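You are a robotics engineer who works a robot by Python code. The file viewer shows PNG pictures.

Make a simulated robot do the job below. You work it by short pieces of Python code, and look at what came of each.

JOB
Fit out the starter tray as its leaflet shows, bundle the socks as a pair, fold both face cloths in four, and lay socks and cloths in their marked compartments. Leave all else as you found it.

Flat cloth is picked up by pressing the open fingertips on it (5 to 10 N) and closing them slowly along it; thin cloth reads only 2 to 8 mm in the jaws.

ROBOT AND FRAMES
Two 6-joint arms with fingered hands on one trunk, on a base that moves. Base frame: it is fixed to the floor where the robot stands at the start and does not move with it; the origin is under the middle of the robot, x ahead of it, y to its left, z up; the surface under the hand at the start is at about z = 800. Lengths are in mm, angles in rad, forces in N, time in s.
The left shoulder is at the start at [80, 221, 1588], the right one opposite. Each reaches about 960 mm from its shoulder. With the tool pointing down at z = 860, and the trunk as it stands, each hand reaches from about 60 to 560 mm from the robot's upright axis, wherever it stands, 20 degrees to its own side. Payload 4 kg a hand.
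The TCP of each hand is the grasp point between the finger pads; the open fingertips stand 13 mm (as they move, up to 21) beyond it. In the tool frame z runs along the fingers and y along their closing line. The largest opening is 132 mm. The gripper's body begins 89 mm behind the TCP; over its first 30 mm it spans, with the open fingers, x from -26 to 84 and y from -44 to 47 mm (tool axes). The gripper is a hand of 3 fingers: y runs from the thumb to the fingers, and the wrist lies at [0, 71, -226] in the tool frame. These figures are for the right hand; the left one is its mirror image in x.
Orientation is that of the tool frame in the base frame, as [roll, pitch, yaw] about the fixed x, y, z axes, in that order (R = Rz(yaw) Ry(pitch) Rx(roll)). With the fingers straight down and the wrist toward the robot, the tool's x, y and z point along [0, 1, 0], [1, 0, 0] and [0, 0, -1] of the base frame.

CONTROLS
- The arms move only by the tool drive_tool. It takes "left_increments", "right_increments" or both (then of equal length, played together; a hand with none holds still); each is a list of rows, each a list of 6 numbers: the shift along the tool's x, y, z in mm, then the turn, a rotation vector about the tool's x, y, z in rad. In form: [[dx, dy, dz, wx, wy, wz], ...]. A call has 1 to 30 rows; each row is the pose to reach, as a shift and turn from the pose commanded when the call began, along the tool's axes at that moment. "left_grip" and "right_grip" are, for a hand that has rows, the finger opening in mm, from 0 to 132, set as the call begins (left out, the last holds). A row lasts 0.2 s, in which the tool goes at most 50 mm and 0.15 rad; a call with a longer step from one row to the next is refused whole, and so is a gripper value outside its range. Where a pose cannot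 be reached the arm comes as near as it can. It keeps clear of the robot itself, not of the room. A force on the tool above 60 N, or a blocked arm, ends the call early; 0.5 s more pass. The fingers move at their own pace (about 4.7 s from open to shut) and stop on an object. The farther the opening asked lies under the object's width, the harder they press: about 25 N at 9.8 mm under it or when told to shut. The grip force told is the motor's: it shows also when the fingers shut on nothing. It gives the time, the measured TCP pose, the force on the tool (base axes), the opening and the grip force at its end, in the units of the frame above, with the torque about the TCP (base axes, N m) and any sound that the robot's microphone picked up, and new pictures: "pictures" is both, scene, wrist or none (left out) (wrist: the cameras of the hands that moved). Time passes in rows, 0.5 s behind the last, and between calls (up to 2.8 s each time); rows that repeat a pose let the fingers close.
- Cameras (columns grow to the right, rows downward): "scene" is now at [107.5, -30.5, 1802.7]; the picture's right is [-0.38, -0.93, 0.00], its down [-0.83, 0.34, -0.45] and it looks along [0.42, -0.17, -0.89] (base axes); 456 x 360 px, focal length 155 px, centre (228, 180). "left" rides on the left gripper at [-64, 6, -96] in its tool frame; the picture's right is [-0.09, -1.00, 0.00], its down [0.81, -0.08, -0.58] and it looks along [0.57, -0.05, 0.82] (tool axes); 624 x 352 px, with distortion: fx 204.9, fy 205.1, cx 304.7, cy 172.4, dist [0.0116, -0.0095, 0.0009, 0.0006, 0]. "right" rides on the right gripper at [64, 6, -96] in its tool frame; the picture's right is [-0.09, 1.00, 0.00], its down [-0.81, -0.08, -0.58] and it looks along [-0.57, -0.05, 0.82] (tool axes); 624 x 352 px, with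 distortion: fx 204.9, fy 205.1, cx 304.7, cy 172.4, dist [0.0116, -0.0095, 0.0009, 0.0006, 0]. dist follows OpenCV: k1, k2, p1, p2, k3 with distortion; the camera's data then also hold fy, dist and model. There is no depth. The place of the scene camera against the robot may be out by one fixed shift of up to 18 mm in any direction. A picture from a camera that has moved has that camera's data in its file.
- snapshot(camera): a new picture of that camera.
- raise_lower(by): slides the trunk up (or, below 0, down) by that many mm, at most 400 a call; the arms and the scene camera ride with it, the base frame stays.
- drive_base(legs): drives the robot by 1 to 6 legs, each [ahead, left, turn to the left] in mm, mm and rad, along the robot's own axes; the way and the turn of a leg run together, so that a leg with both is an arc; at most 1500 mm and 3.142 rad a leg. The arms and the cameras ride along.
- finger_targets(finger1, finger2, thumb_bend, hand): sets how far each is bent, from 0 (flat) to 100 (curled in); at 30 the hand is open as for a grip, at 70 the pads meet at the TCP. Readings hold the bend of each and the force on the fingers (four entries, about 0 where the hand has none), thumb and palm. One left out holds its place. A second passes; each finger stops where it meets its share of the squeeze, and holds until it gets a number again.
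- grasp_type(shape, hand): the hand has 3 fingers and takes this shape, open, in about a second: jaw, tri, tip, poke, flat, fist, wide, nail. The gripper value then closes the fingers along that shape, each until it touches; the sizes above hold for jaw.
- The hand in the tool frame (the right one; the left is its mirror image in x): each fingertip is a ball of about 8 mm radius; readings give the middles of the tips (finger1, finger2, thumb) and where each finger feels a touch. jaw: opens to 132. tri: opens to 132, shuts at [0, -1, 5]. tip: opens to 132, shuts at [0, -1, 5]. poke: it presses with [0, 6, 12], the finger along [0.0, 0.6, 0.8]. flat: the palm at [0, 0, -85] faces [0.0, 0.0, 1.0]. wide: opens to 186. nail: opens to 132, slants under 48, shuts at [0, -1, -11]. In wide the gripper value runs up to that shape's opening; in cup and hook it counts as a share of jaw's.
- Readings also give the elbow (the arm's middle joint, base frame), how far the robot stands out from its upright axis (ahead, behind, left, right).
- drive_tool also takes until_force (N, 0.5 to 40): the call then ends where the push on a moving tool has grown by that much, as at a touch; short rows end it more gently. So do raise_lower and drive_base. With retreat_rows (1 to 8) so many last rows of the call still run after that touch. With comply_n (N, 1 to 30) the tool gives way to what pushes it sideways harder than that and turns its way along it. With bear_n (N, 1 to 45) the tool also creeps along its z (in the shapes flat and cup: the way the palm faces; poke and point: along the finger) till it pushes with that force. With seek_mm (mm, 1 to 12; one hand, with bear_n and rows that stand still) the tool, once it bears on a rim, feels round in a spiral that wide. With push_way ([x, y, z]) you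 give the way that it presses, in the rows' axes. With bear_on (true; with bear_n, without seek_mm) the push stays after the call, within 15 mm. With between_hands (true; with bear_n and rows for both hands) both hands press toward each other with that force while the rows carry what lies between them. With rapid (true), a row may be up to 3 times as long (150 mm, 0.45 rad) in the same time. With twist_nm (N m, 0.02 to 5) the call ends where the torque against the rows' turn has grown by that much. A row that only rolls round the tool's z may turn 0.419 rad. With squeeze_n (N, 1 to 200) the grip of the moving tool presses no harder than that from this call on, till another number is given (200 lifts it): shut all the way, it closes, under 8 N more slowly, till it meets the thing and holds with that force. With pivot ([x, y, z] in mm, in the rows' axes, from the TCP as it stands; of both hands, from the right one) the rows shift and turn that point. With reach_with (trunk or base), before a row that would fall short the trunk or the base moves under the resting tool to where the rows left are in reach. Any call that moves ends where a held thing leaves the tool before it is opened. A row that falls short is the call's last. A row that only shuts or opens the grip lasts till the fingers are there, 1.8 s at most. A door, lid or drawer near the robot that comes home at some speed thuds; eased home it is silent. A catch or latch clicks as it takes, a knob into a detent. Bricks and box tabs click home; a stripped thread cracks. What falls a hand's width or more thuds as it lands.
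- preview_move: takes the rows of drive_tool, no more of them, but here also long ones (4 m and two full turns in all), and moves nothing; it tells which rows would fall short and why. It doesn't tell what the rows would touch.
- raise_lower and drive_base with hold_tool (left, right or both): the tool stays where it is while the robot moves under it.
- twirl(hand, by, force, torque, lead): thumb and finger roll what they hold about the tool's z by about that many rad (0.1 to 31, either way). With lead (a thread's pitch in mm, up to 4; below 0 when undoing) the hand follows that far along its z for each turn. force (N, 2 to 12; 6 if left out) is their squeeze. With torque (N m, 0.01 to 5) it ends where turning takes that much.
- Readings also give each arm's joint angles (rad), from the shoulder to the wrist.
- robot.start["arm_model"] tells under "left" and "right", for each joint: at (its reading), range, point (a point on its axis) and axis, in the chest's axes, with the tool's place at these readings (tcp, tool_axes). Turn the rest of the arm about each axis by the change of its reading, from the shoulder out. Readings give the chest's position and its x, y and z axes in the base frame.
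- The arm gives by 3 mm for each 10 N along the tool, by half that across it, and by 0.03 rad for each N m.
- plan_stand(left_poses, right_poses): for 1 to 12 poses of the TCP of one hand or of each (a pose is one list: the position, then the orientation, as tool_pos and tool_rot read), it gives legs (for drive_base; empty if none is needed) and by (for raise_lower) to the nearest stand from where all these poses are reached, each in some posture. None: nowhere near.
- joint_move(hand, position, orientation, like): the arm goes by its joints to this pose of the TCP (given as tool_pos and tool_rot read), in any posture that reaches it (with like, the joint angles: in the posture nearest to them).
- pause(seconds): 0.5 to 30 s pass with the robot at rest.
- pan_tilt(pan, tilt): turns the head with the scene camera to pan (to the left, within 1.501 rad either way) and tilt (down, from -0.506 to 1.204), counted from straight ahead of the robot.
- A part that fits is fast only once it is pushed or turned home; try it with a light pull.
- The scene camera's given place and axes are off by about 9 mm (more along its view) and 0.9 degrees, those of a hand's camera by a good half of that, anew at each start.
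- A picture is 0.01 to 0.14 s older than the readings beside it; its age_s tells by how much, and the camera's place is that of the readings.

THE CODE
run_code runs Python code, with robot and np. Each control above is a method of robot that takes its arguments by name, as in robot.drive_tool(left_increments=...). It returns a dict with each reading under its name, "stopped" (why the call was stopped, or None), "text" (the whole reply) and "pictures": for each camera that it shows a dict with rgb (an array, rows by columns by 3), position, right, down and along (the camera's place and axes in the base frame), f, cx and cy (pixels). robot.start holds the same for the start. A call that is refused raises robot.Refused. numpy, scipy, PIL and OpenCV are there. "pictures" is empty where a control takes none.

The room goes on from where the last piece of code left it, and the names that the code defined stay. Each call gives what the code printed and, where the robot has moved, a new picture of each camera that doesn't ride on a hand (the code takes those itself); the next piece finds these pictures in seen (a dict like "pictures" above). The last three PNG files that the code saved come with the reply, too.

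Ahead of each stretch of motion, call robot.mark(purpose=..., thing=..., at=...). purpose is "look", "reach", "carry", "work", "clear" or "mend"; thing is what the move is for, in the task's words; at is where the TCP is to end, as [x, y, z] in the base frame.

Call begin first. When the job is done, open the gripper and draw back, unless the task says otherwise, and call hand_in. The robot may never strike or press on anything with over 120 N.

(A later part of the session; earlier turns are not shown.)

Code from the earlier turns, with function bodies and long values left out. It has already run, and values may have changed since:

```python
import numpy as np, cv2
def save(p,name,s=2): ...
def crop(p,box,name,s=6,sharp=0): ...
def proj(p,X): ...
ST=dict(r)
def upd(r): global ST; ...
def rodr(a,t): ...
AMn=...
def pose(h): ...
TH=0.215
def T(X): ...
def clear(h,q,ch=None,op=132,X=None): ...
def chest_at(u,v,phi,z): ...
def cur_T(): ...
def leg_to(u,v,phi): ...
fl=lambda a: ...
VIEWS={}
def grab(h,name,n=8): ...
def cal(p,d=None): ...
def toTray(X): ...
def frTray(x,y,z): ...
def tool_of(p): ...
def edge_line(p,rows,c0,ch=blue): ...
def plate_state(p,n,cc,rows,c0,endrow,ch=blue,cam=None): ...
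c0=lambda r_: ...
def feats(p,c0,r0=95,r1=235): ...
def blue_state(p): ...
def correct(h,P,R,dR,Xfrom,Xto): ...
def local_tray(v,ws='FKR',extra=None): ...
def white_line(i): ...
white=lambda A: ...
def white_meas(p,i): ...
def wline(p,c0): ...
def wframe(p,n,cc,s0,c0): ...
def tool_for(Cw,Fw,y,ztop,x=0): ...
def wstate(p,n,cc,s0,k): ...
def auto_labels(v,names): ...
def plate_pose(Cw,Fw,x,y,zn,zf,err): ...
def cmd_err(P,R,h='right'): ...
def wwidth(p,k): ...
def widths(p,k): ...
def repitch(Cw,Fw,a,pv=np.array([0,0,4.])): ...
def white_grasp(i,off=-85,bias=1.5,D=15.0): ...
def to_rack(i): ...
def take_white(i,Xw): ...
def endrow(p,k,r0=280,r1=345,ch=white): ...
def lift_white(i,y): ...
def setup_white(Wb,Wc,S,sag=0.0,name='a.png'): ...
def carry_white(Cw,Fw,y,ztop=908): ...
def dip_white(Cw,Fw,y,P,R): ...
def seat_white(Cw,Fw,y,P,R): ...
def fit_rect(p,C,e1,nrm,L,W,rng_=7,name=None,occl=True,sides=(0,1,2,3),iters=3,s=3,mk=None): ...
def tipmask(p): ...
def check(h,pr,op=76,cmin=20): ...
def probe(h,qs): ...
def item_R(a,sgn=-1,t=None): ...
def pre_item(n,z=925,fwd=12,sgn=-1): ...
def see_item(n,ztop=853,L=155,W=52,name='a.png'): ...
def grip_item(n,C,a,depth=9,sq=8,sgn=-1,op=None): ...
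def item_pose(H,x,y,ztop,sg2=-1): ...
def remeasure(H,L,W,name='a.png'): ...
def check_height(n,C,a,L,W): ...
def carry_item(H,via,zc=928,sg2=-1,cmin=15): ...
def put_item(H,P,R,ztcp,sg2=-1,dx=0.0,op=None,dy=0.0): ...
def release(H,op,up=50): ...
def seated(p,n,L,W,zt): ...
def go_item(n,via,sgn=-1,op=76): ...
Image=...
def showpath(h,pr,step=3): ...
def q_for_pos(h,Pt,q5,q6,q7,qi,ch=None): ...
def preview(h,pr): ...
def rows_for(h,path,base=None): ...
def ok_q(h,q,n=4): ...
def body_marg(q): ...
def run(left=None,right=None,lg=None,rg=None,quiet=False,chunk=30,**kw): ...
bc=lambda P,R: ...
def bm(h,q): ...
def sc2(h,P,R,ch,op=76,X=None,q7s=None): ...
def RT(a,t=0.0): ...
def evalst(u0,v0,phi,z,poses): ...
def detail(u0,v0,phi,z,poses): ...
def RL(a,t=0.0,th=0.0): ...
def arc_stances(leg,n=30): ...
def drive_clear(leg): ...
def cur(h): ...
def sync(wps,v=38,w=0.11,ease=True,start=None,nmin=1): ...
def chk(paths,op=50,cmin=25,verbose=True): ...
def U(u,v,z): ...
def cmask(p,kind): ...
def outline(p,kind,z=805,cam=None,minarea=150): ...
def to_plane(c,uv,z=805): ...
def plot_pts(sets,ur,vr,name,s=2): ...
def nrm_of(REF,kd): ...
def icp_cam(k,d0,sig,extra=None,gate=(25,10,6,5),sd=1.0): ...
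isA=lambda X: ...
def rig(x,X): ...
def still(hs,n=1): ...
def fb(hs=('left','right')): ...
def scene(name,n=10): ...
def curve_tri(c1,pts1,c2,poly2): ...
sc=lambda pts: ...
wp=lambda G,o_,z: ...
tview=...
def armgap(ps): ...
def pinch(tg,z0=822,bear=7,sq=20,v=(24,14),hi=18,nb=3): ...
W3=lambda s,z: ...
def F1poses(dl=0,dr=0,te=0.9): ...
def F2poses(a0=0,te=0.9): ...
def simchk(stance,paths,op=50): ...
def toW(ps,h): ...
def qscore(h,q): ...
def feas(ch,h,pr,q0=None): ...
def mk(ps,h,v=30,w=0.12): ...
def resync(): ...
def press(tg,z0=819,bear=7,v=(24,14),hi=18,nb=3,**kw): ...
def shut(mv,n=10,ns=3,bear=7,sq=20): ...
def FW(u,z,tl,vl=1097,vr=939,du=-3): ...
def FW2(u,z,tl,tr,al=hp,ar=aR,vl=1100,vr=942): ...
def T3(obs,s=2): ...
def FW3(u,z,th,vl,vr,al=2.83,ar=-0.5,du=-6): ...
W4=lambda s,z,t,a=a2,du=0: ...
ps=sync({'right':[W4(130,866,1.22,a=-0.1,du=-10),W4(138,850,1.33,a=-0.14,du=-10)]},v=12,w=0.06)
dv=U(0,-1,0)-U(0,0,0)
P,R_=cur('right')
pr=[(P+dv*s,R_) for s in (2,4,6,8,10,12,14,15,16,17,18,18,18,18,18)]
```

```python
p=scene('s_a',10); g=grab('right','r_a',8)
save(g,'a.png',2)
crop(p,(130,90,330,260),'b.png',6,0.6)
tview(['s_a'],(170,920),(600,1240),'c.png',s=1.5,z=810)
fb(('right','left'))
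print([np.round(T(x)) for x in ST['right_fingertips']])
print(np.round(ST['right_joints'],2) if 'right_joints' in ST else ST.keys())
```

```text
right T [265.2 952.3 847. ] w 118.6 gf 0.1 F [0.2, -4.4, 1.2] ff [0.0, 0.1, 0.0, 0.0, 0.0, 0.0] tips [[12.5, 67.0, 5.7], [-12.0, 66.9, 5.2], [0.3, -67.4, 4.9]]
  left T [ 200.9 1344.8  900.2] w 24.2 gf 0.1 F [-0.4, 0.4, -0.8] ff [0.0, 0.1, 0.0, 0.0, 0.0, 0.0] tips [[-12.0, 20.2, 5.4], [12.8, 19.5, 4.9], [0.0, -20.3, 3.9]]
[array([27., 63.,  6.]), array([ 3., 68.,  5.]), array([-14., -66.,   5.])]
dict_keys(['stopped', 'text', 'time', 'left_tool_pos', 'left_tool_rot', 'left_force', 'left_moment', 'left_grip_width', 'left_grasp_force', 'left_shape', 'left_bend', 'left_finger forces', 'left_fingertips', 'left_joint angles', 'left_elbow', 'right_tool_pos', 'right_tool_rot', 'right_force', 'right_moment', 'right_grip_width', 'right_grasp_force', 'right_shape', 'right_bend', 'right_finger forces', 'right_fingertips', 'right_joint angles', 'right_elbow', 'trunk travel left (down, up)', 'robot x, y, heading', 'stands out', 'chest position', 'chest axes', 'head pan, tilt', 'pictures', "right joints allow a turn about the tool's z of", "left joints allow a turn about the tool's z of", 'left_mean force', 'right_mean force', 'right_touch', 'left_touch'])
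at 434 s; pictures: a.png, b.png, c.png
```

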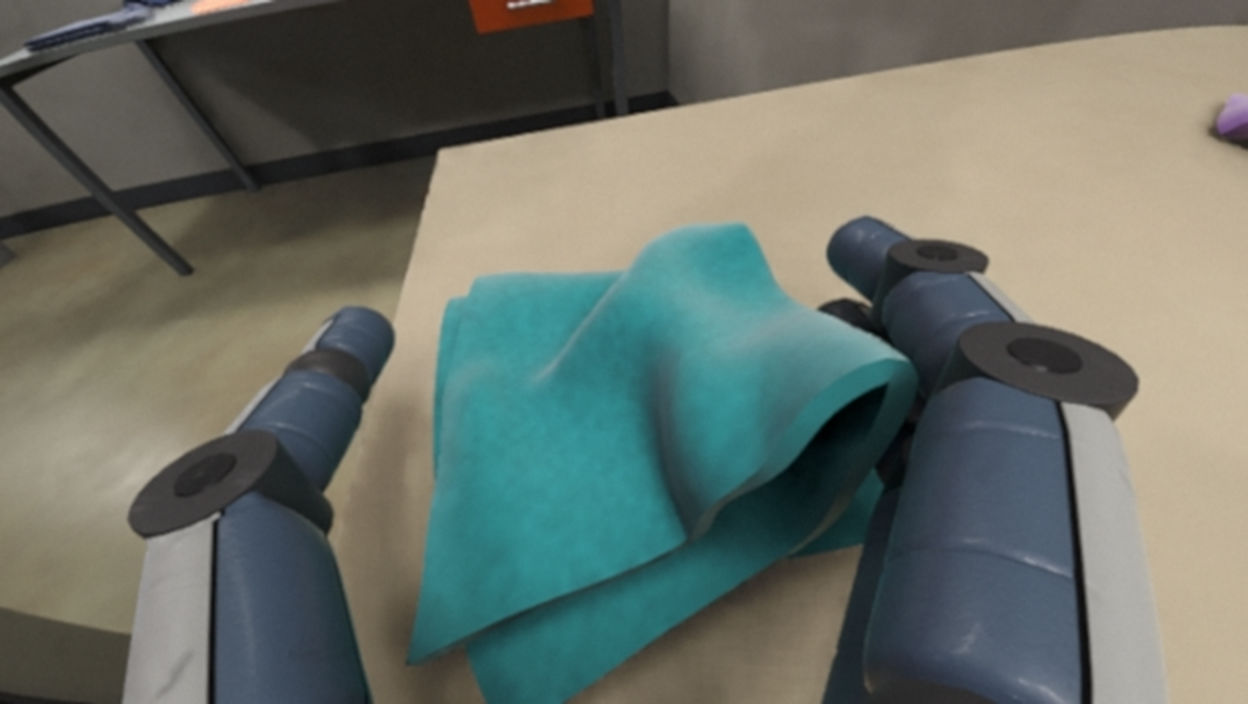

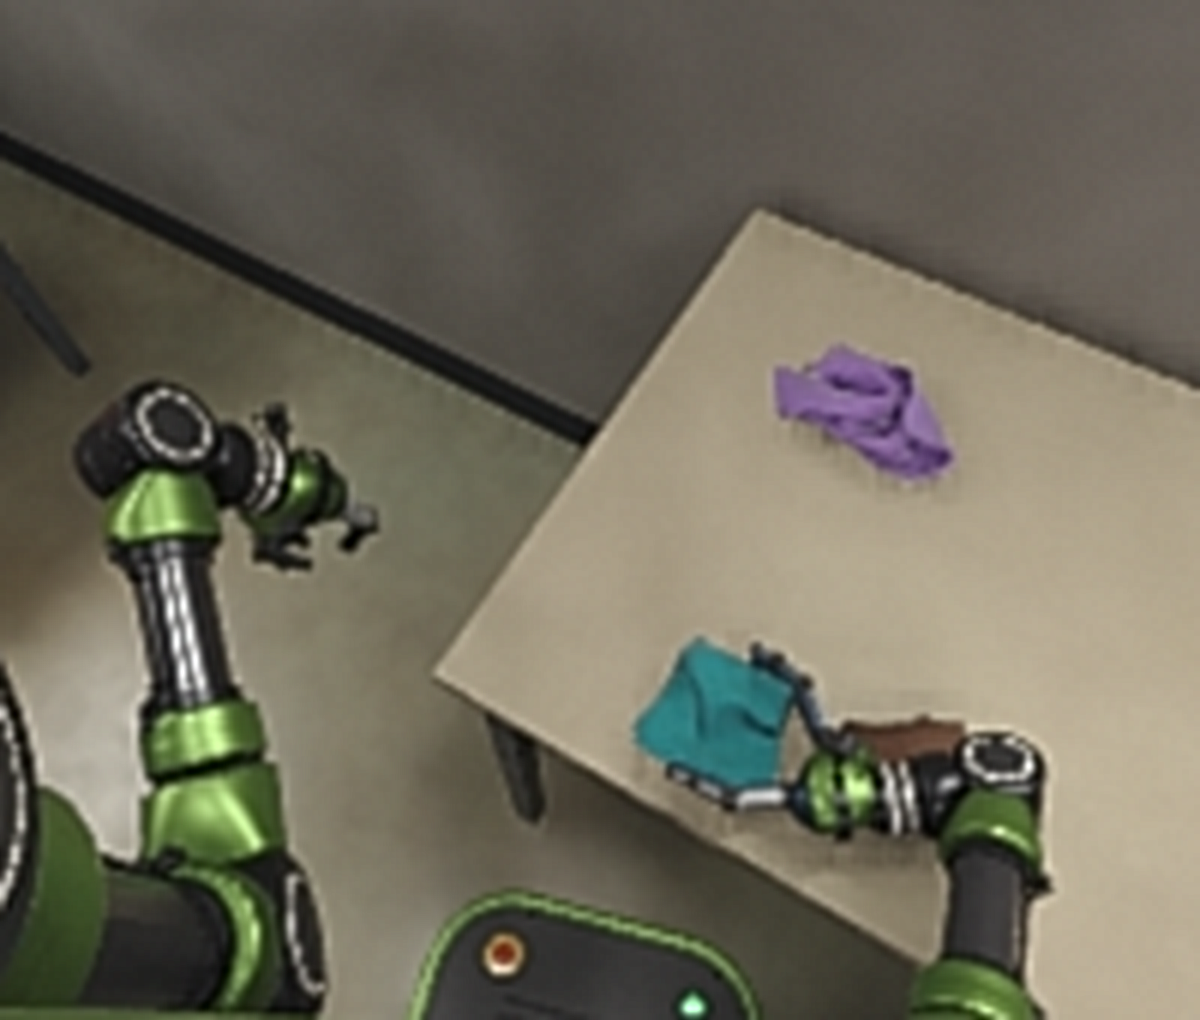

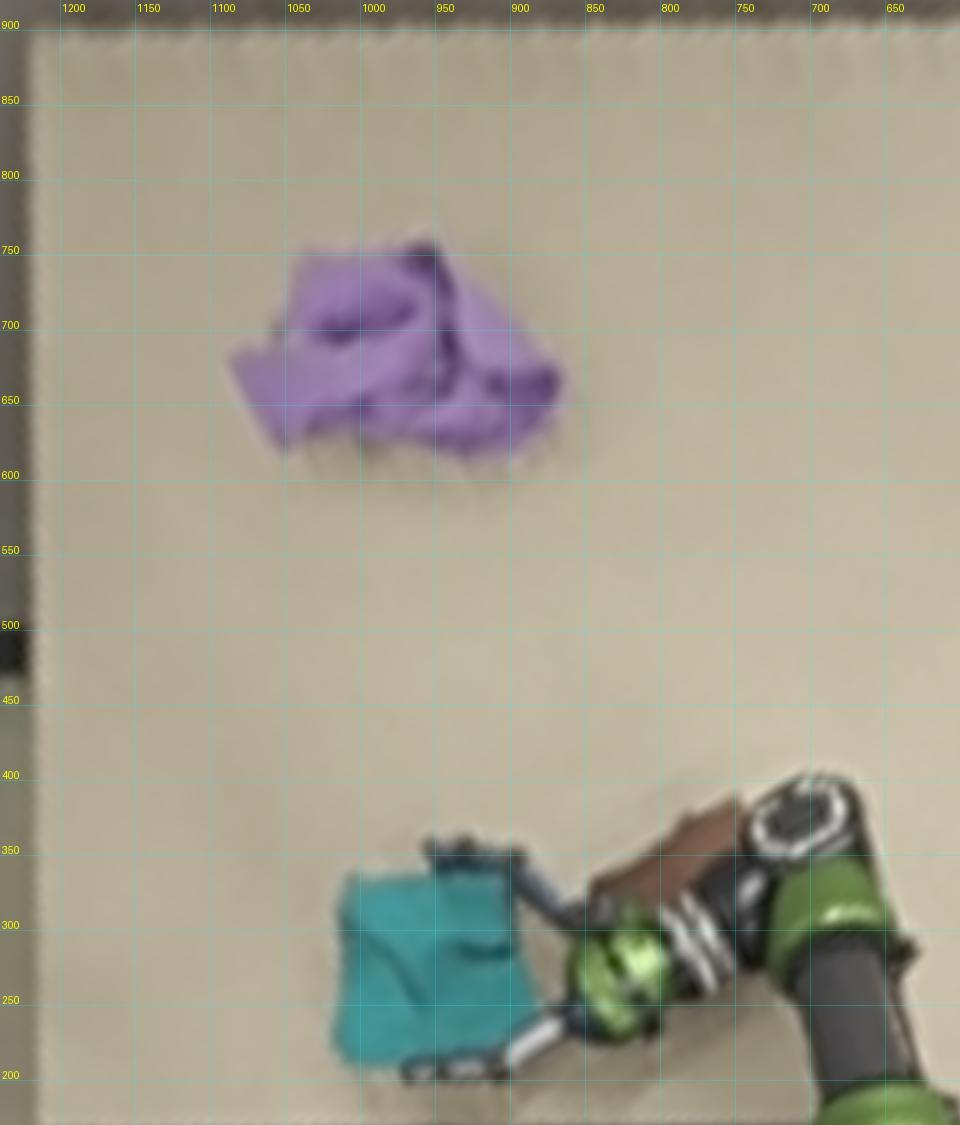

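```python
R1=RT(-0.14,1.33)
ps=sync({'right':[(U(277,951,849),R1),(U(288,949,856),R1),(U(290,940,885),RT(-0.14,1.2)),(U(290,925,925),RT(-0.14,0.95))]},v=[7,8,18,25])
print(len(ps['right']),chk(ps,op=132))
robot.mark(purpose='clear',thing='teal face cloth',at=list(U(290,925,925)))
r=run(**ps,rg=132)
p=scene('s_a',10); g=grab('right','r_a',8)
save(g,'a.png',2)
tview(['s_a','r_a'],(170,420),(820,1080),'c.png',s=3,z=815)
```

```text
right row 6 unreachable [ 84. 975. 901.]
right hand would fall short: row 7, 8, 9 (row 7: joint 5 at its end (1 is at the shoulder); short by 15.0 mm and 0.087 rad; the last pose is in reach with the trunk moved by 100.0 mm; with reach_with the robot looks for a place from which the rows are in reach)
right fingertips at the last pose, as now bent (base frame): [[152.0, 981.0, 932.0], [153.0, 968.0, 912.0], [18.0, 963.0, 922.0]]
9 False
t=435.9 stopped=None chest z=1458
 right pos [ 83.  980.  887.4] rpy [ 3.128 -1.175  1.657] F [ 0.6 -3.6  0.9] M [ 0.1  -0.01 -0.13] w 131.8 gf 0.0 q [ 0.24 -0.18  0.    1.54  1.12 -2.01 -0.14]
 >> right hand out of reach, approached as far as the arm can: row 7 (row 7: joint 5 at its end (1 is at the shoulder); short by 15.0 mm and 0.087 rad) | right joints allow a turn about the tool's z of: [3.142, -2.793]
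at 436 s; pictures: scene, a.png, c.png
```

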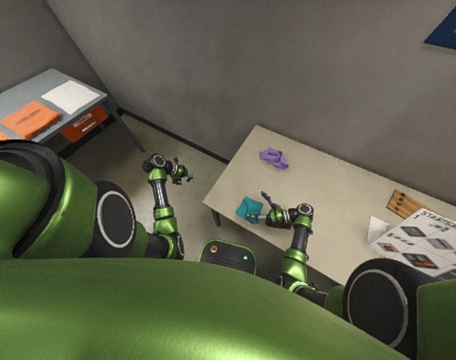

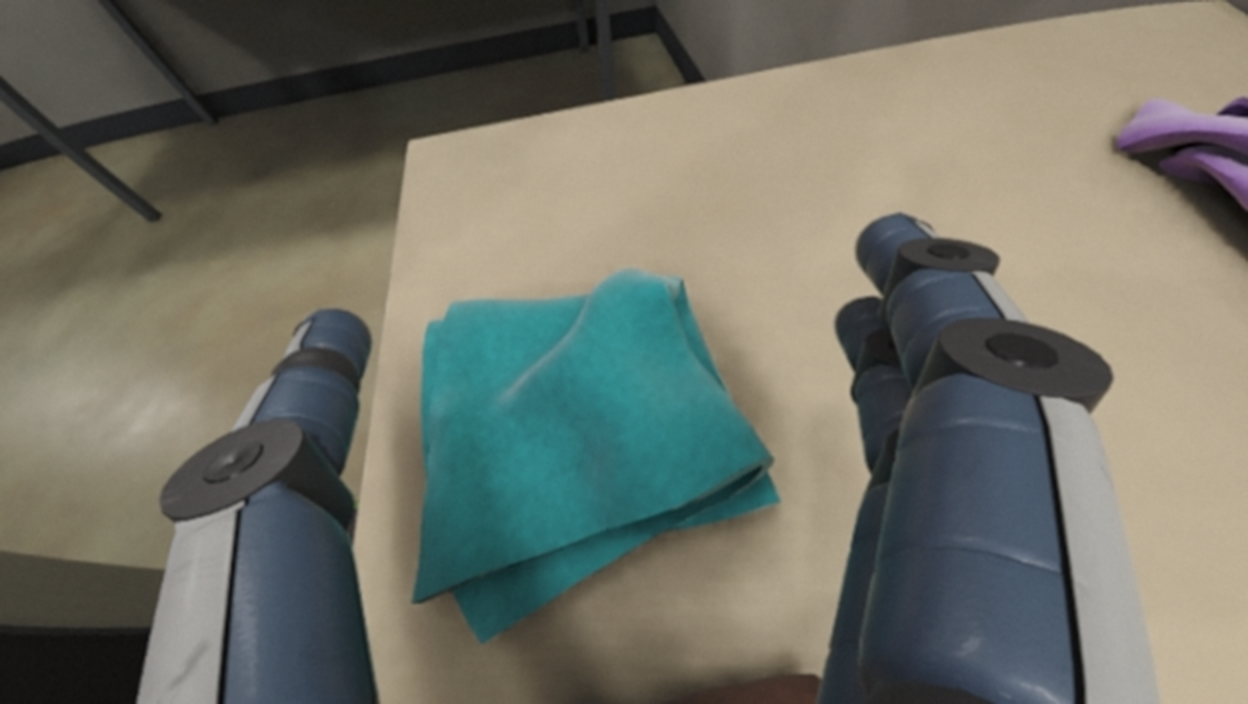

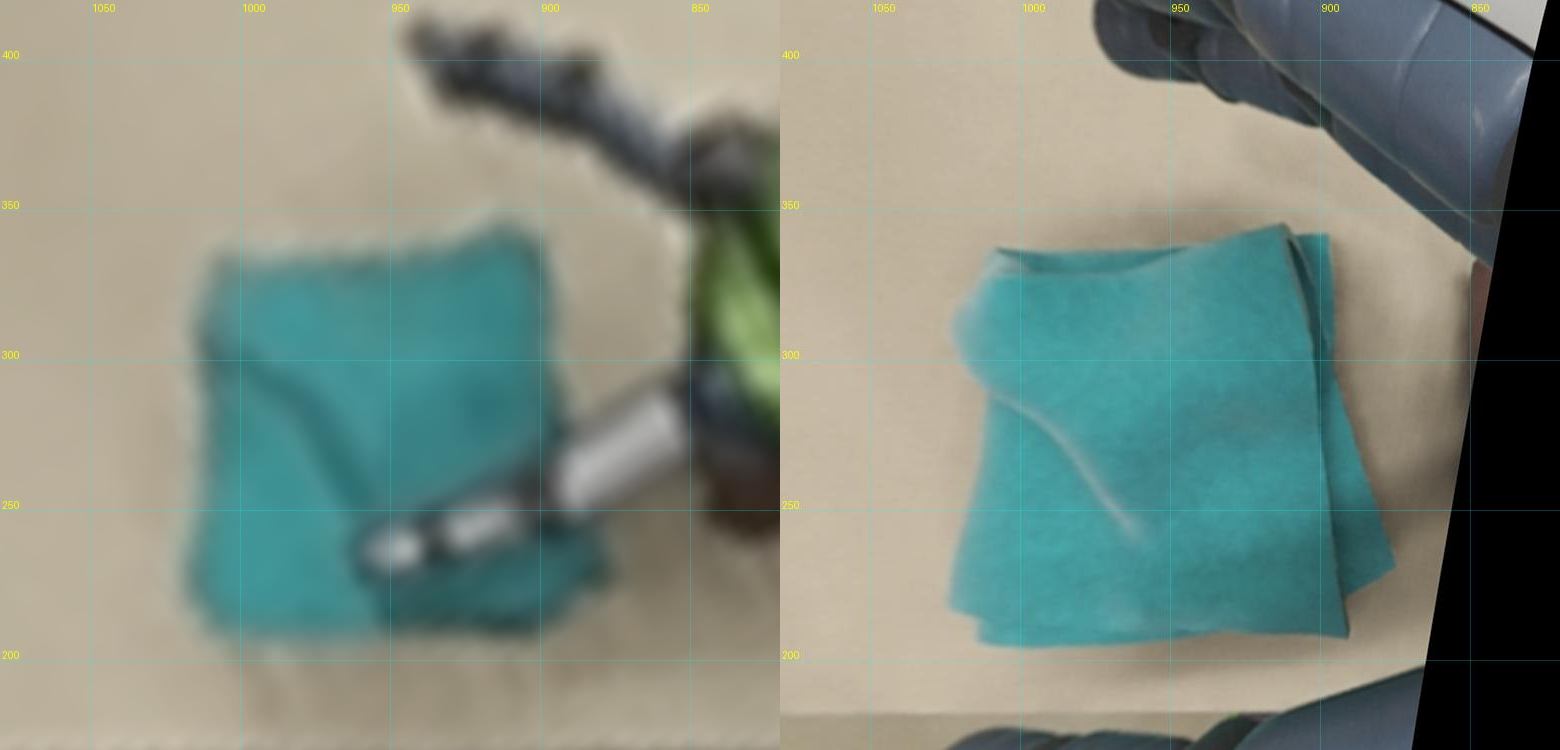

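```python
gl=grab('left','l_a',8)
save(gl,'a.png',2)
# find stored views that see the purple cloth best
res=[]
for k,p in VIEWS.items():
    try:
        c=cal(p); x=proj(c,U(690,980,825))
    except Exception as e: continue
    x=np.ravel(x); H,W=p['rgb'].shape[:2]
    d=np.linalg.norm(np.array(c['position'])-U(690,980,825))
    if 30<x[0]<W-30 and 20<x[1]<H-20 and (U(690,980,825)-np.array(c['position']))@np.array(c['along'])>0: res.append((round(d),k,np.round(x),np.round(T(c['position']))))
for r_ in sorted(res,key=lambda a:a[0])[:14]: print(r_)
```

```text
(665, 'R_teal0', array([364., 255.]), array([ 97., 731., 994.]))
(745, 'R_bundle', array([477., 244.]), array([224., 424., 995.]))
(746, 'R_stack', array([477., 244.]), array([225., 423., 995.]))
(752, 'R_sock0', array([472., 251.]), array([ 213.,  429., 1010.]))
(753, 'sock_far', array([422., 261.]), array([ 259.,  392., 1011.]))
(754, 'green_trav', array([421., 262.]), array([ 256.,  393., 1013.]))
(1104, 'S_stack', array([231., 148.]), array([ 102.,  615., 1685.]))
(1104, 'S_bundle', array([231., 148.]), array([ 101.,  617., 1685.]))
(1113, 'S_x', array([275., 156.]), array([ -16.,  934., 1685.]))
(1113, 'S_teal0', array([274., 155.]), array([ -15.,  929., 1685.]))
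(1113, 'S_z', array([275., 156.]), array([ -15.,  935., 1685.]))
(1113, 's_a', array([275., 156.]), array([ -15.,  934., 1685.]))
(1136, 'S_laid', array([231., 152.]), array([ 102.,  618., 1727.]))
(1136, 'S_rel', array([231., 152.]), array([ 102.,  618., 1727.]))
at 436 s; pictures: a.png
```

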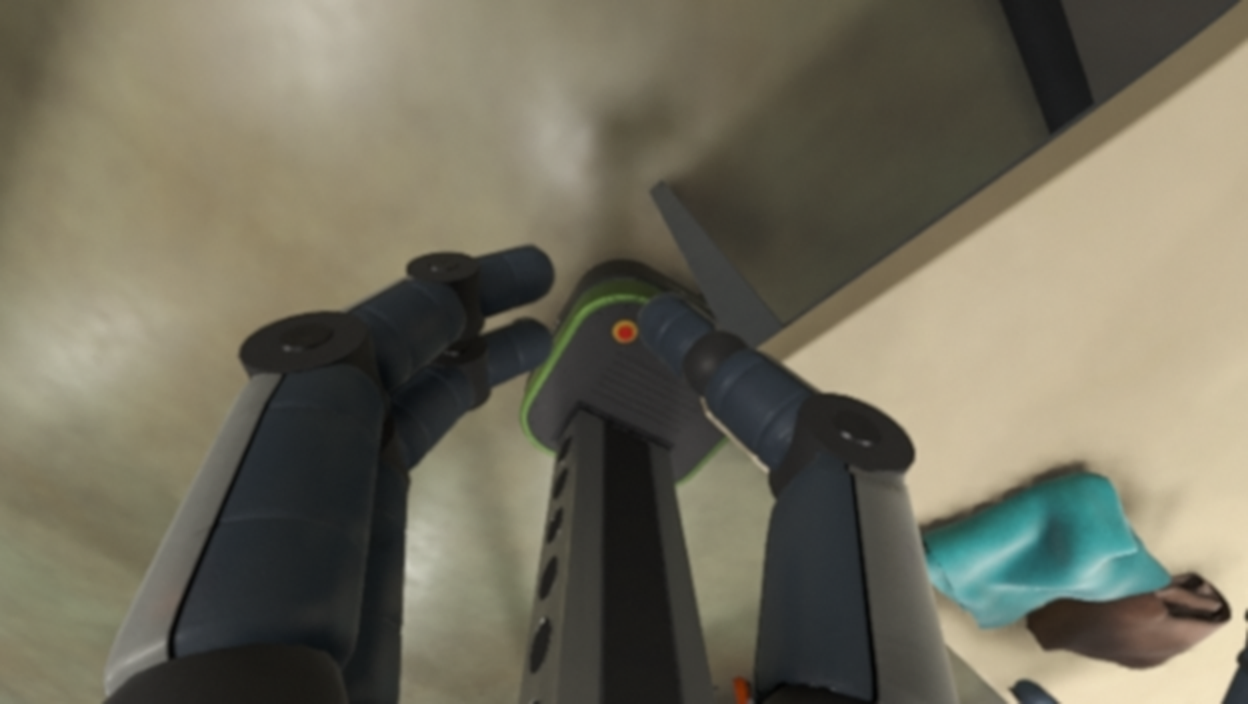

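```python
ims=[]
for k in ['R_teal0','R_bundle','sock_far']:
    p=VIEWS[k]; x=np.ravel(proj(cal(p),U(690,980,825))).astype(int)
    crop(p,(x[0]-45,x[1]-28,x[0]+45,x[1]+28),'tmp.png',8,0.8); ims.append(Image.open('tmp.png').copy())
p=scene('s_a',24); x=np.ravel(proj(cal(p),U(690,980,825))).astype(int)
crop(p,(x[0]-22,x[1]-14,x[0]+23,x[1]+14),'tmp.png',16,0.8); ims.append(Image.open('tmp.png').copy())
O=Image.new('RGB',(1440,896))
for i,I in enumerate(ims): O.paste(I,((i%2)*720,(i//2)*448))
O.save('a.png')
print(np.round(ST['left_joint angles'],2),np.round(ST['right_joint angles'],2))
for h in('left','right'): print(h,AMn[h]['rg'].round(2).tolist())
```

```text
[ 0.54 -0.11  0.    1.92  0.72 -1.74  1.58] [ 0.24 -0.18  0.    1.54  1.12 -2.01 -0.14]
left [[-1.87, 1.87], [-1.15, 2.16], [0.0, 0.0], [0.03, 2.57], [-2.86, 2.86], [-2.01, 2.01], [-3.0, 3.0]]
right [[-1.87, 1.87], [-1.15, 2.16], [0.0, 0.0], [0.03, 2.57], [-2.86, 2.86], [-2.01, 2.01], [-3.0, 3.0]]
at 436 s; pictures: tmp.png, a.png
```

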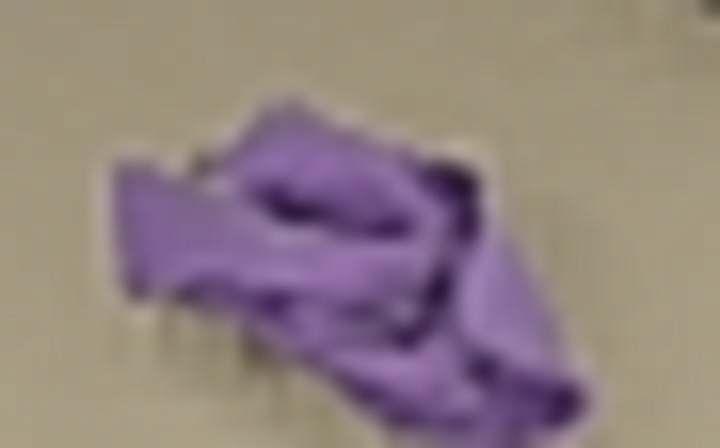

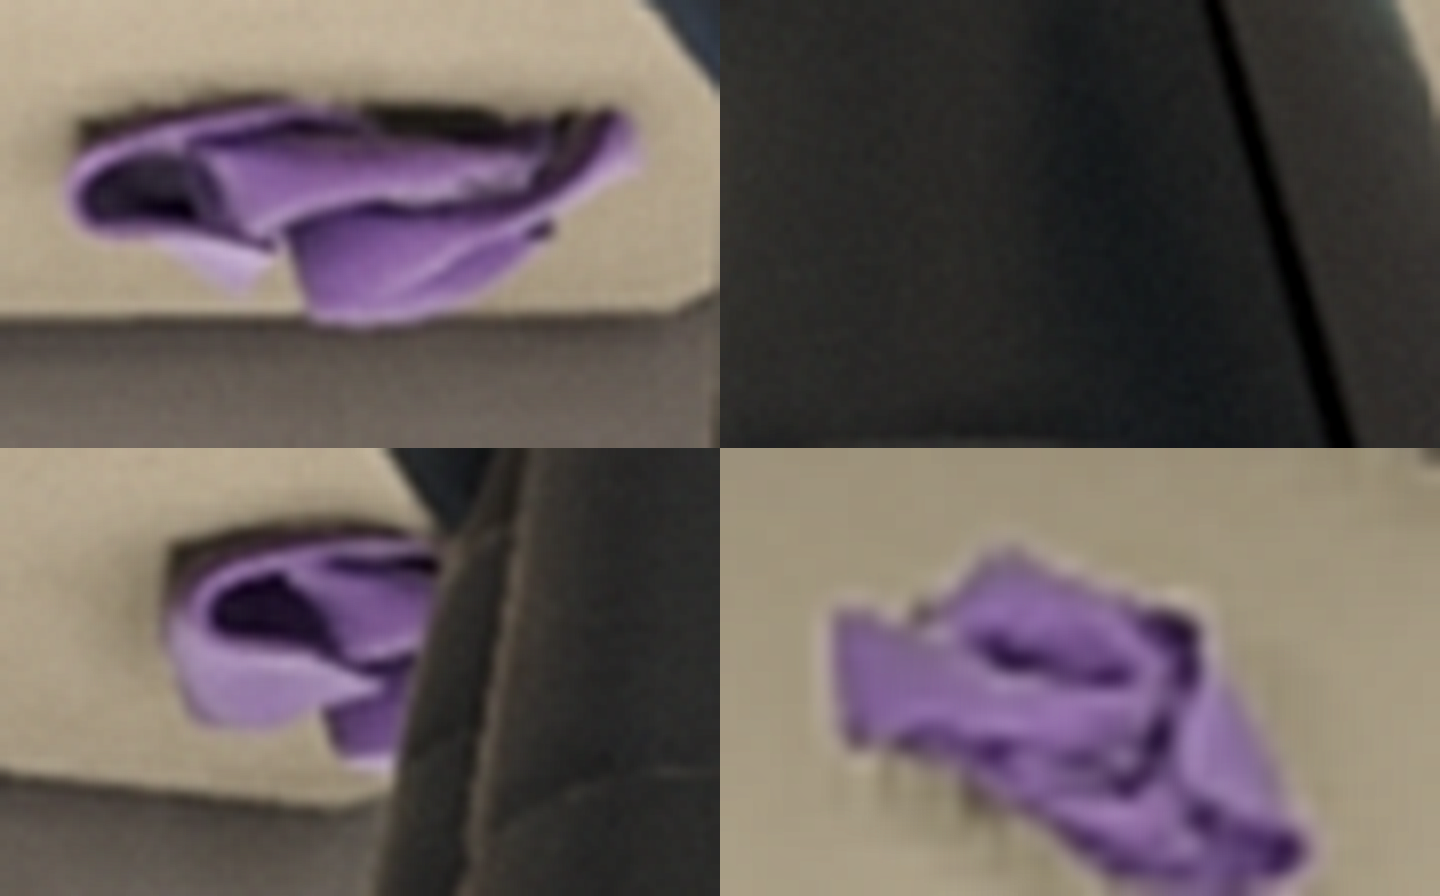

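```python
print(ST['trunk travel left (down, up)'],ST['stands out'])
def scan(h,pt,ch,leans=((0,0),(0.3,0),(0.3,1),(0.3,-1),(0.6,0),(0.6,1),(0.6,-1))):
    # lean: tool z tilts by angle toward table heading b
    for ang,b in leans:
        row=[]
        for a in np.arange(-np.pi,np.pi,np.pi/8):
            ax=U(-np.sin(b),np.cos(b),0)-U(0,0,0)
            R_=rodr(ax,-ang)@RT(a)
            s,q=sc2(h,U(*pt),R_,ch); row.append('  . ' if q is None or s<0 else '%4.1f'%s)
        print(h[0],pt,'lean',ang,b,' '.join(row))
def RW(a,ang,b): return rodr(U(-np.sin(b),np.cos(b),0)-U(0,0,0),-ang)@RT(a)
print(np.round(T(RW(0,0.5,0)[:,2])-T(np.zeros(3)),2))
print(' '*34,' '.join('%4.1f'%a for a in np.arange(-np.pi,np.pi,np.pi/8)))
for z in (1459,1380):
    ch=chest_at(20,930,0.1,z); print(z)
    scan('left',(670,1080,820),ch); scan('right',(670,930,830),ch)
```

```text
[-711.0, 129.0] [490.0, 290.0, 460.0, 350.0]
[ 0.48 -0.   -0.88]
                                   -3.1 -2.7 -2.4 -2.0 -1.6 -1.2 -0.8 -0.4  0.0  0.4  0.8  1.2  1.6  2.0  2.4  2.7
1459
l (670, 1080, 820) lean 0 0  0.7  2.0  1.6  0.7   .    .    .    .    .    .    .    .    .   1.4  1.9  2.1
l (670, 1080, 820) lean 0.3 0  2.2  2.6  2.3  2.0  1.6  1.2  0.7   .    .   0.7  1.2  1.7  2.1  2.4  2.6  2.7
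l (670, 1080, 820) lean 0.3 1  2.2  1.9  1.4  0.3   .    .    .    .    .    .    .   0.9  1.7  2.1  2.3  0.5
l (670, 1080, 820) lean 0.3 -1   .   2.5  2.4  2.0  1.6  0.9   .    .    .    .    .    .   0.9  1.6  2.1  2.4
l (670, 1080, 820) lean 0.6 0  2.7  2.6  2.5  2.4  2.2  2.2  2.1  2.1  2.1  2.2  2.3  2.5  2.6  2.7  2.7  2.7
l (670, 1080, 820) lean 0.6 1  1.9  1.3   .    .    .    .    .    .    .    .   0.6  1.5  2.0  2.2  2.3  0.7
l (670, 1080, 820) lean 0.6 -1  2.4  2.5  2.6  2.5  2.2  1.8  1.3  0.4   .    .    .    .    .   1.1  1.7  2.1
r (670, 930, 830) lean 0 0  2.4   .   2.3  2.1  1.5  0.5   .    .    .    .    .    .    .   0.7  1.6  2.1
r (670, 930, 830) lean 0.3 0  2.8   .   2.9  2.8  2.6  2.3  1.9  1.5  1.1  0.9  0.9  1.2  1.6  1.9  2.3  2.6
r (670, 930, 830) lean 0.3 1  2.9  1.2  2.7  2.4  2.0  1.6  1.0  0.4   .    .   0.8  1.4  1.8  2.2  2.6  2.8
r (670, 930, 830) lean 0.3 -1  2.2  0.6  2.5  2.3  2.0  1.5  0.4   .    .    .    .    .    .    .   1.0  1.8
r (670, 930, 830) lean 0.6 0  2.7  2.9  3.0  3.0  3.0  2.9  2.7  2.5  2.4  2.2  2.1  2.1  2.1  2.2  2.4  2.6
r (670, 930, 830) lean 0.6 1  0.6  2.7  2.5  2.2  1.9  1.6  1.4  1.4  1.5  1.7  2.0  2.3  2.6  2.8  2.9  3.0
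r (670, 930, 830) lean 0.6 -1  1.5  2.0  0.2  2.2  2.0  1.6  0.6   .    .    .    .    .    .    .    .   0.5
1380
l (670, 1080, 820) lean 0 0  0.3  2.9  2.6  2.1  1.5  0.5   .    .    .    .    .   1.2  1.9  2.4  2.8  1.8
l (670, 1080, 820) lean 0.3 0  1.1  3.4  3.2  2.9  2.6  2.3  1.2  0.7  0.6  1.0  2.0  2.6  2.9  3.2  3.4  2.4
l (670, 1080, 820) lean 0.3 1  1.7  2.9  2.5  2.1  1.5  0.9   .    .    .   1.0  1.6  2.2  2.6  2.9  3.1  0.9
l (670, 1080, 820) lean 0.3 -1   .   3.3  3.2  2.9  2.6  2.1  1.3  0.8  0.8  1.0  1.4  1.8  2.2  2.6  3.0  3.2
l (670, 1080, 820) lean 0.6 0  3.6  3.5  3.4  3.3  3.1  3.0  2.6  2.1  2.0  2.6  3.2  3.3  3.4  3.5  3.6  3.6
l (670, 1080, 820) lean 0.6 1  2.9  2.6  2.1  1.6  0.9   .    .    .   0.8  1.5  2.1  2.5  2.9  3.1  3.2   . 
l (670, 1080, 820) lean 0.6 -1  0.6  3.3  3.4  3.3  3.1  2.8  2.1  1.4  1.1  1.2  1.5  1.8  2.1  2.4  2.8  3.1
r (670, 930, 830) lean 0 0  2.8   .   3.1  2.9  2.5  2.0  1.4  0.5   .    .    .   0.7  1.5  2.1  2.6  2.9
r (670, 930, 830) lean 0.3 0  3.6   .   3.6  3.5  3.3  3.1  2.4  1.1  0.3  0.0  0.3  1.1  2.3  2.8  3.1  3.4
r (670, 930, 830) lean 0.3 1  2.8  0.1  3.4  3.2  2.9  2.6  1.9  0.8  0.1   .   0.3  1.2  2.6  3.0  3.3  3.5
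r (670, 930, 830) lean 0.3 -1  3.0   .   2.6  3.1  2.9  2.5  2.0  1.0  0.5   .    .    .   1.1  1.8  2.3  2.7
r (670, 930, 830) lean 0.6 0  3.6  1.8  3.8  3.8  3.7  3.6  3.5  2.8  1.8  1.4  1.5  2.2  3.0  3.1  3.3  3.5
r (670, 930, 830) lean 0.6 1  1.9  3.2  3.4  3.2  2.9  2.7  2.5  1.5  1.0  1.0  1.5  2.6  3.3  3.5  3.7  3.7
r (670, 930, 830) lean 0.6 -1  2.6  0.9  1.5  3.1  2.9  2.5  2.0  1.4   .    .    .    .    .   0.7  1.6  2.2
at 436 s; pictures: none, as the robot has not moved
```

```python
leg=leg_to(20,900,0.15); print(leg,drive_clear(leg))
ch=chest_at(20,900,0.15,1459)
for h,P,R_ in [('left',(700,1075,935),RW(2.2,0.15,0)),('right',(700,880,935),RW(-2.2,0.15,0)),('left',(690,1075,935),RW(2.6,0.25,0)),('right',(690,880,935),RW(-2.0,0.25,0))]:
    s,q=sc2(h,U(*P),R_,ch); print(h,round(s,1),q.round(2),round(clear(h,q,ch,50).min()))
```

```text
[126.40516837381585, -24.629100526298096, -0.139] ({'left': 840, 'right': 273}, 'max u', 20)
left 2.8 [-0.15  0.5   0.    1.18  0.6  -1.16  2.06] 693
right 3.4 [-0.1   0.35  0.    1.41  0.44 -1.1   2.35] 388
left 3.3 [-0.19  0.35  0.    1.38  0.4  -0.89  2.48] 690
right 3.6 [-0.1   0.29  0.    1.48  0.53 -1.13  2.1 ] 387
at 436 s; pictures: none, as the robot has not moved
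```

```python
robot.mark(purpose='reach',thing='purple face cloth',at=list(U(700,1075,935)))
r=upd(robot.drive_base(legs=[leg])); CMD={'left':None,'right':None}; print(r['stopped'],r['time'])
o,Rb=cur_T(); print(T(o).round(1),ST['robot x, y, heading'][2]-TH); fb(('left','right'))
PL,RL_=pose('left'); PR,RR_=pose('right')
tl=T(PL); tr=T(PR)
ps=sync({'left':[(U(tl[0]*0.5+350,1220,950),RW(2.2,0.1,0)),(U(690,1085,935),RW(2.3,0.15,0))],
         'right':[(U(tr[0]*0.5+350,880,945),RT(-1.1,0.75)),(U(690,880,935),RW(-2.2,0.15,0))]},v=36,w=0.12)
print(len(ps['left']),chk(ps,op=100),np.round(armgap(ps)))
```

```text
None 438.1
[ 21.2 905.9   0. ] 0.148
  left T [ 387.  1301.1  900.5] w 24.2 gf 0.2 F [0.3, -0.3, -1.3] ff [0.1, 0.1, 0.1, 0.0, 0.1, 0.0] tips [[-12.0, 20.2, 5.4], [12.8, 19.5, 4.9], [0.0, -20.3, 3.9]]
  right T [419.4 887.6 887.9] w 131.8 gf 0.0 F [0.7, -4.1, 1.5] ff [0.1, 0.0, 0.0, 0.0, 0.0, 0.0] tips [[12.0, 74.2, 4.7], [-12.0, 74.6, 5.8], [0.4, -75.5, 3.9]]
left 19 rows {'clear': 701.42, 'marg': 0.28, 'jump': 0.06} end q [-0.14  0.46  0.    1.24  0.57 -1.13  2.16]
   body 0.31 q6min -1.73 q4min 1.24
right 19 rows {'clear': 275.9, 'marg': 0.03, 'jump': 0.15} end q [-0.11  0.34  0.    1.44  0.44 -1.11  2.35]
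   body 0.31 q6min -1.97 q4min 1.44
19 True [324. 326. 315. 303. 291. 279. 266. 254. 242. 230. 217. 202. 186. 170. 155. 140. 126. 113. 107.]
at 438 s; pictures: scene
```

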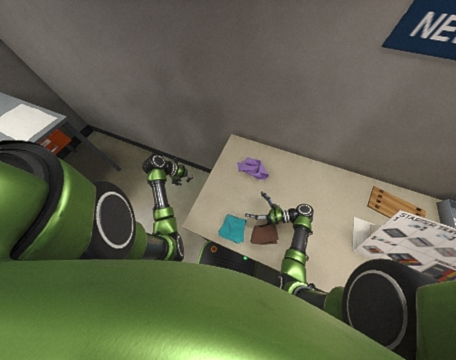

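```python
grab('right','rp0',8); scene('sp0',16)
r=run(**ps,lg=50,rg=50)
gl=grab('left','lp1',10); gr=grab('right','rp1',10)
save(gl,'a.png',2); save(gr,'b.png',2)
tview(['lp1','rp1'],(580,800),(840,1120),'c.png',s=3,z=825)
```

```text
t=443.1 stopped=None chest z=1458
 left pos [ 443.3 1207.2  934.2] rpy [-3.045  0.113 -2.195] F [-0.9  0.6 -0.2] M [-0.11 -0.16 -0.01] w 49.9 gf 0.0 q [-0.14  0.44  0.    1.28  0.56 -1.14  2.16]
 right pos [ 487.4 1007.   934.9] rpy [-3.054 -0.118 -0.421] F [ 0.1 -0.2 -0.3] M [ 0.05 -0.01 -0.02] w 49.9 gf 0.1 q [-0.11  0.32  0.    1.47  0.43 -1.12  2.36]
 >> left joints allow a turn about the tool's z of: [5.411, -0.524] | right joints allow a turn about the tool's z of: [0.524, -1.745]
at 443 s; pictures: scene, a.png, b.png, c.png
```

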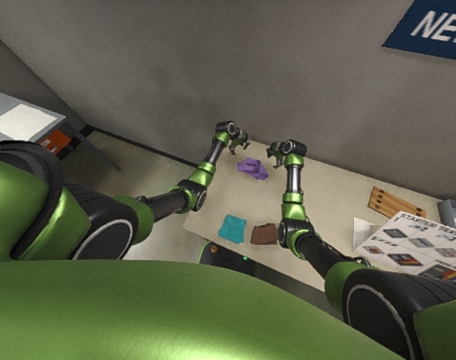

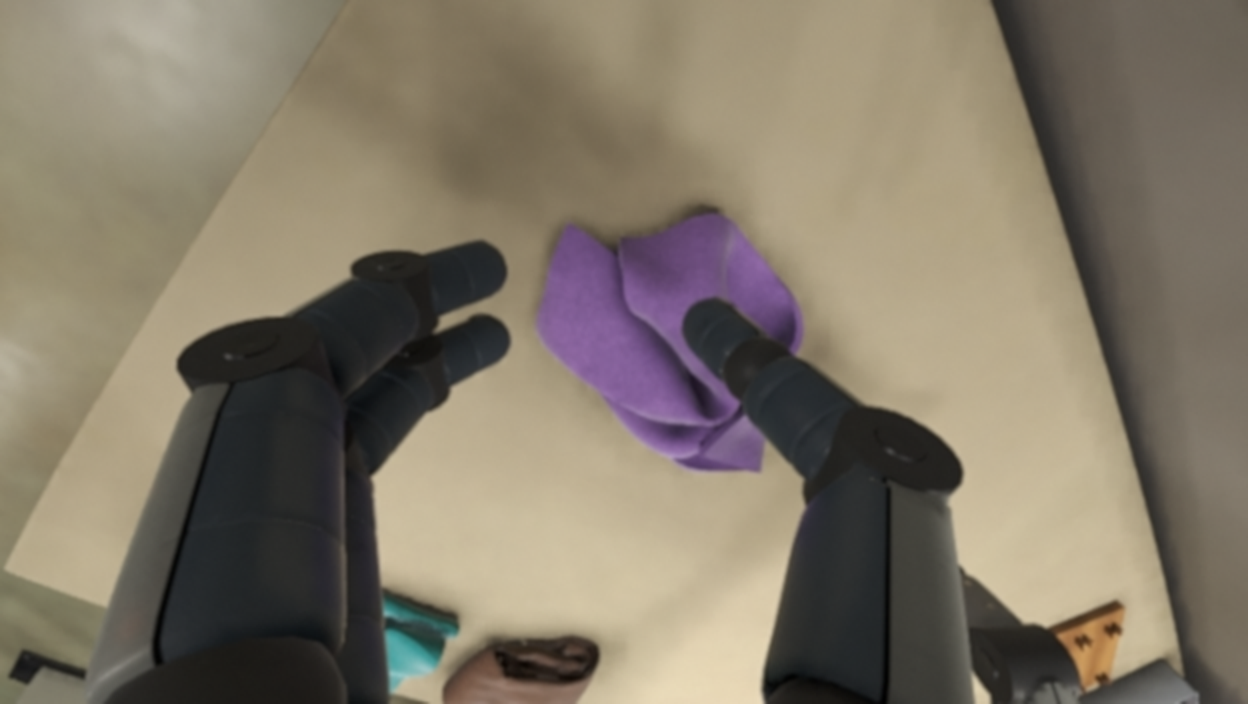

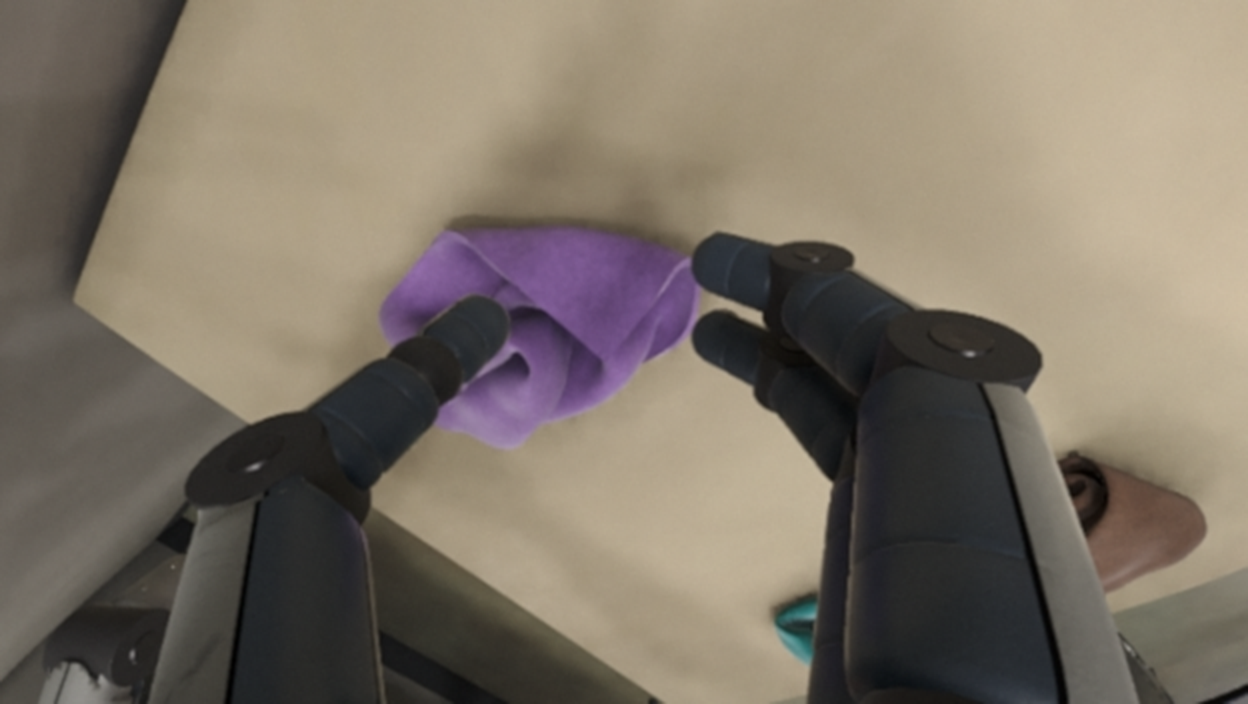

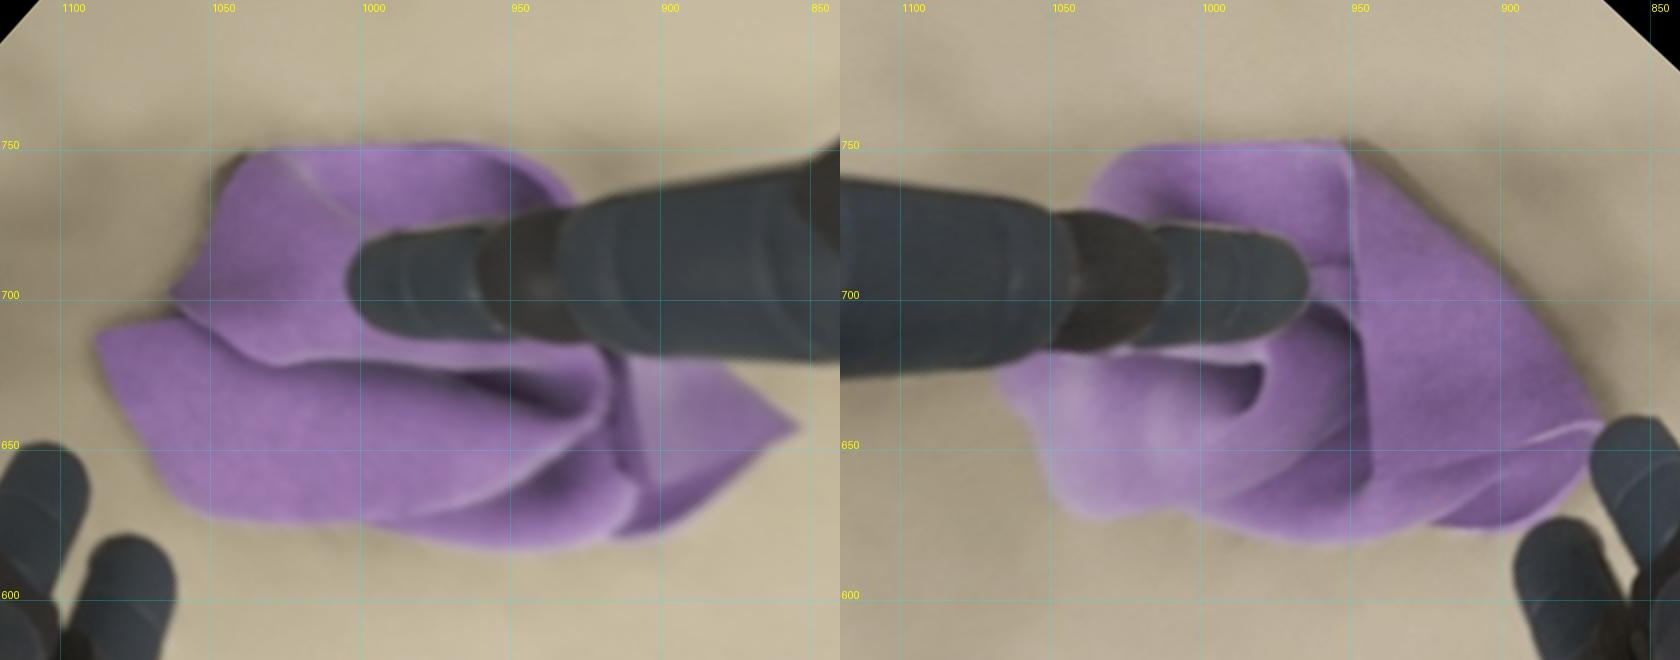

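```python
def zoom(k,c,half,name,s=7,rot=0,gam=0.85,sh=1.0):
    p=VIEWS[k]; x=np.ravel(proj(cal(p),U(*c))).astype(int)
    box=(x[0]-half[0],x[1]-half[1],x[0]+half[0],x[1]+half[1]); crop(p,box,name,s,sh)
    I=Image.open(name); a=np.array(I).astype(float); a=np.clip((a-30)/(200-30),0,1)**gam*255
    I=Image.fromarray(a.astype(np.uint8)); 
    if rot: I=I.rotate(rot)
    I.save(name); print(k,box)
zoom('lp1',(690,990,825),(85,80),'a.png'); zoom('rp1',(690,970,825),(95,70),'b.png'); zoom('rp0',(690,970,825),(70,60),'c.png',8)
```

```text
lp1 (np.int64(258), np.int64(89), np.int64(428), np.int64(249))
rp1 (np.int64(161), np.int64(95), np.int64(351), np.int64(235))
rp0 (np.int64(438), np.int64(5), np.int64(578), np.int64(125))
at 443 s; pictures: a.png, b.png, c.png
```

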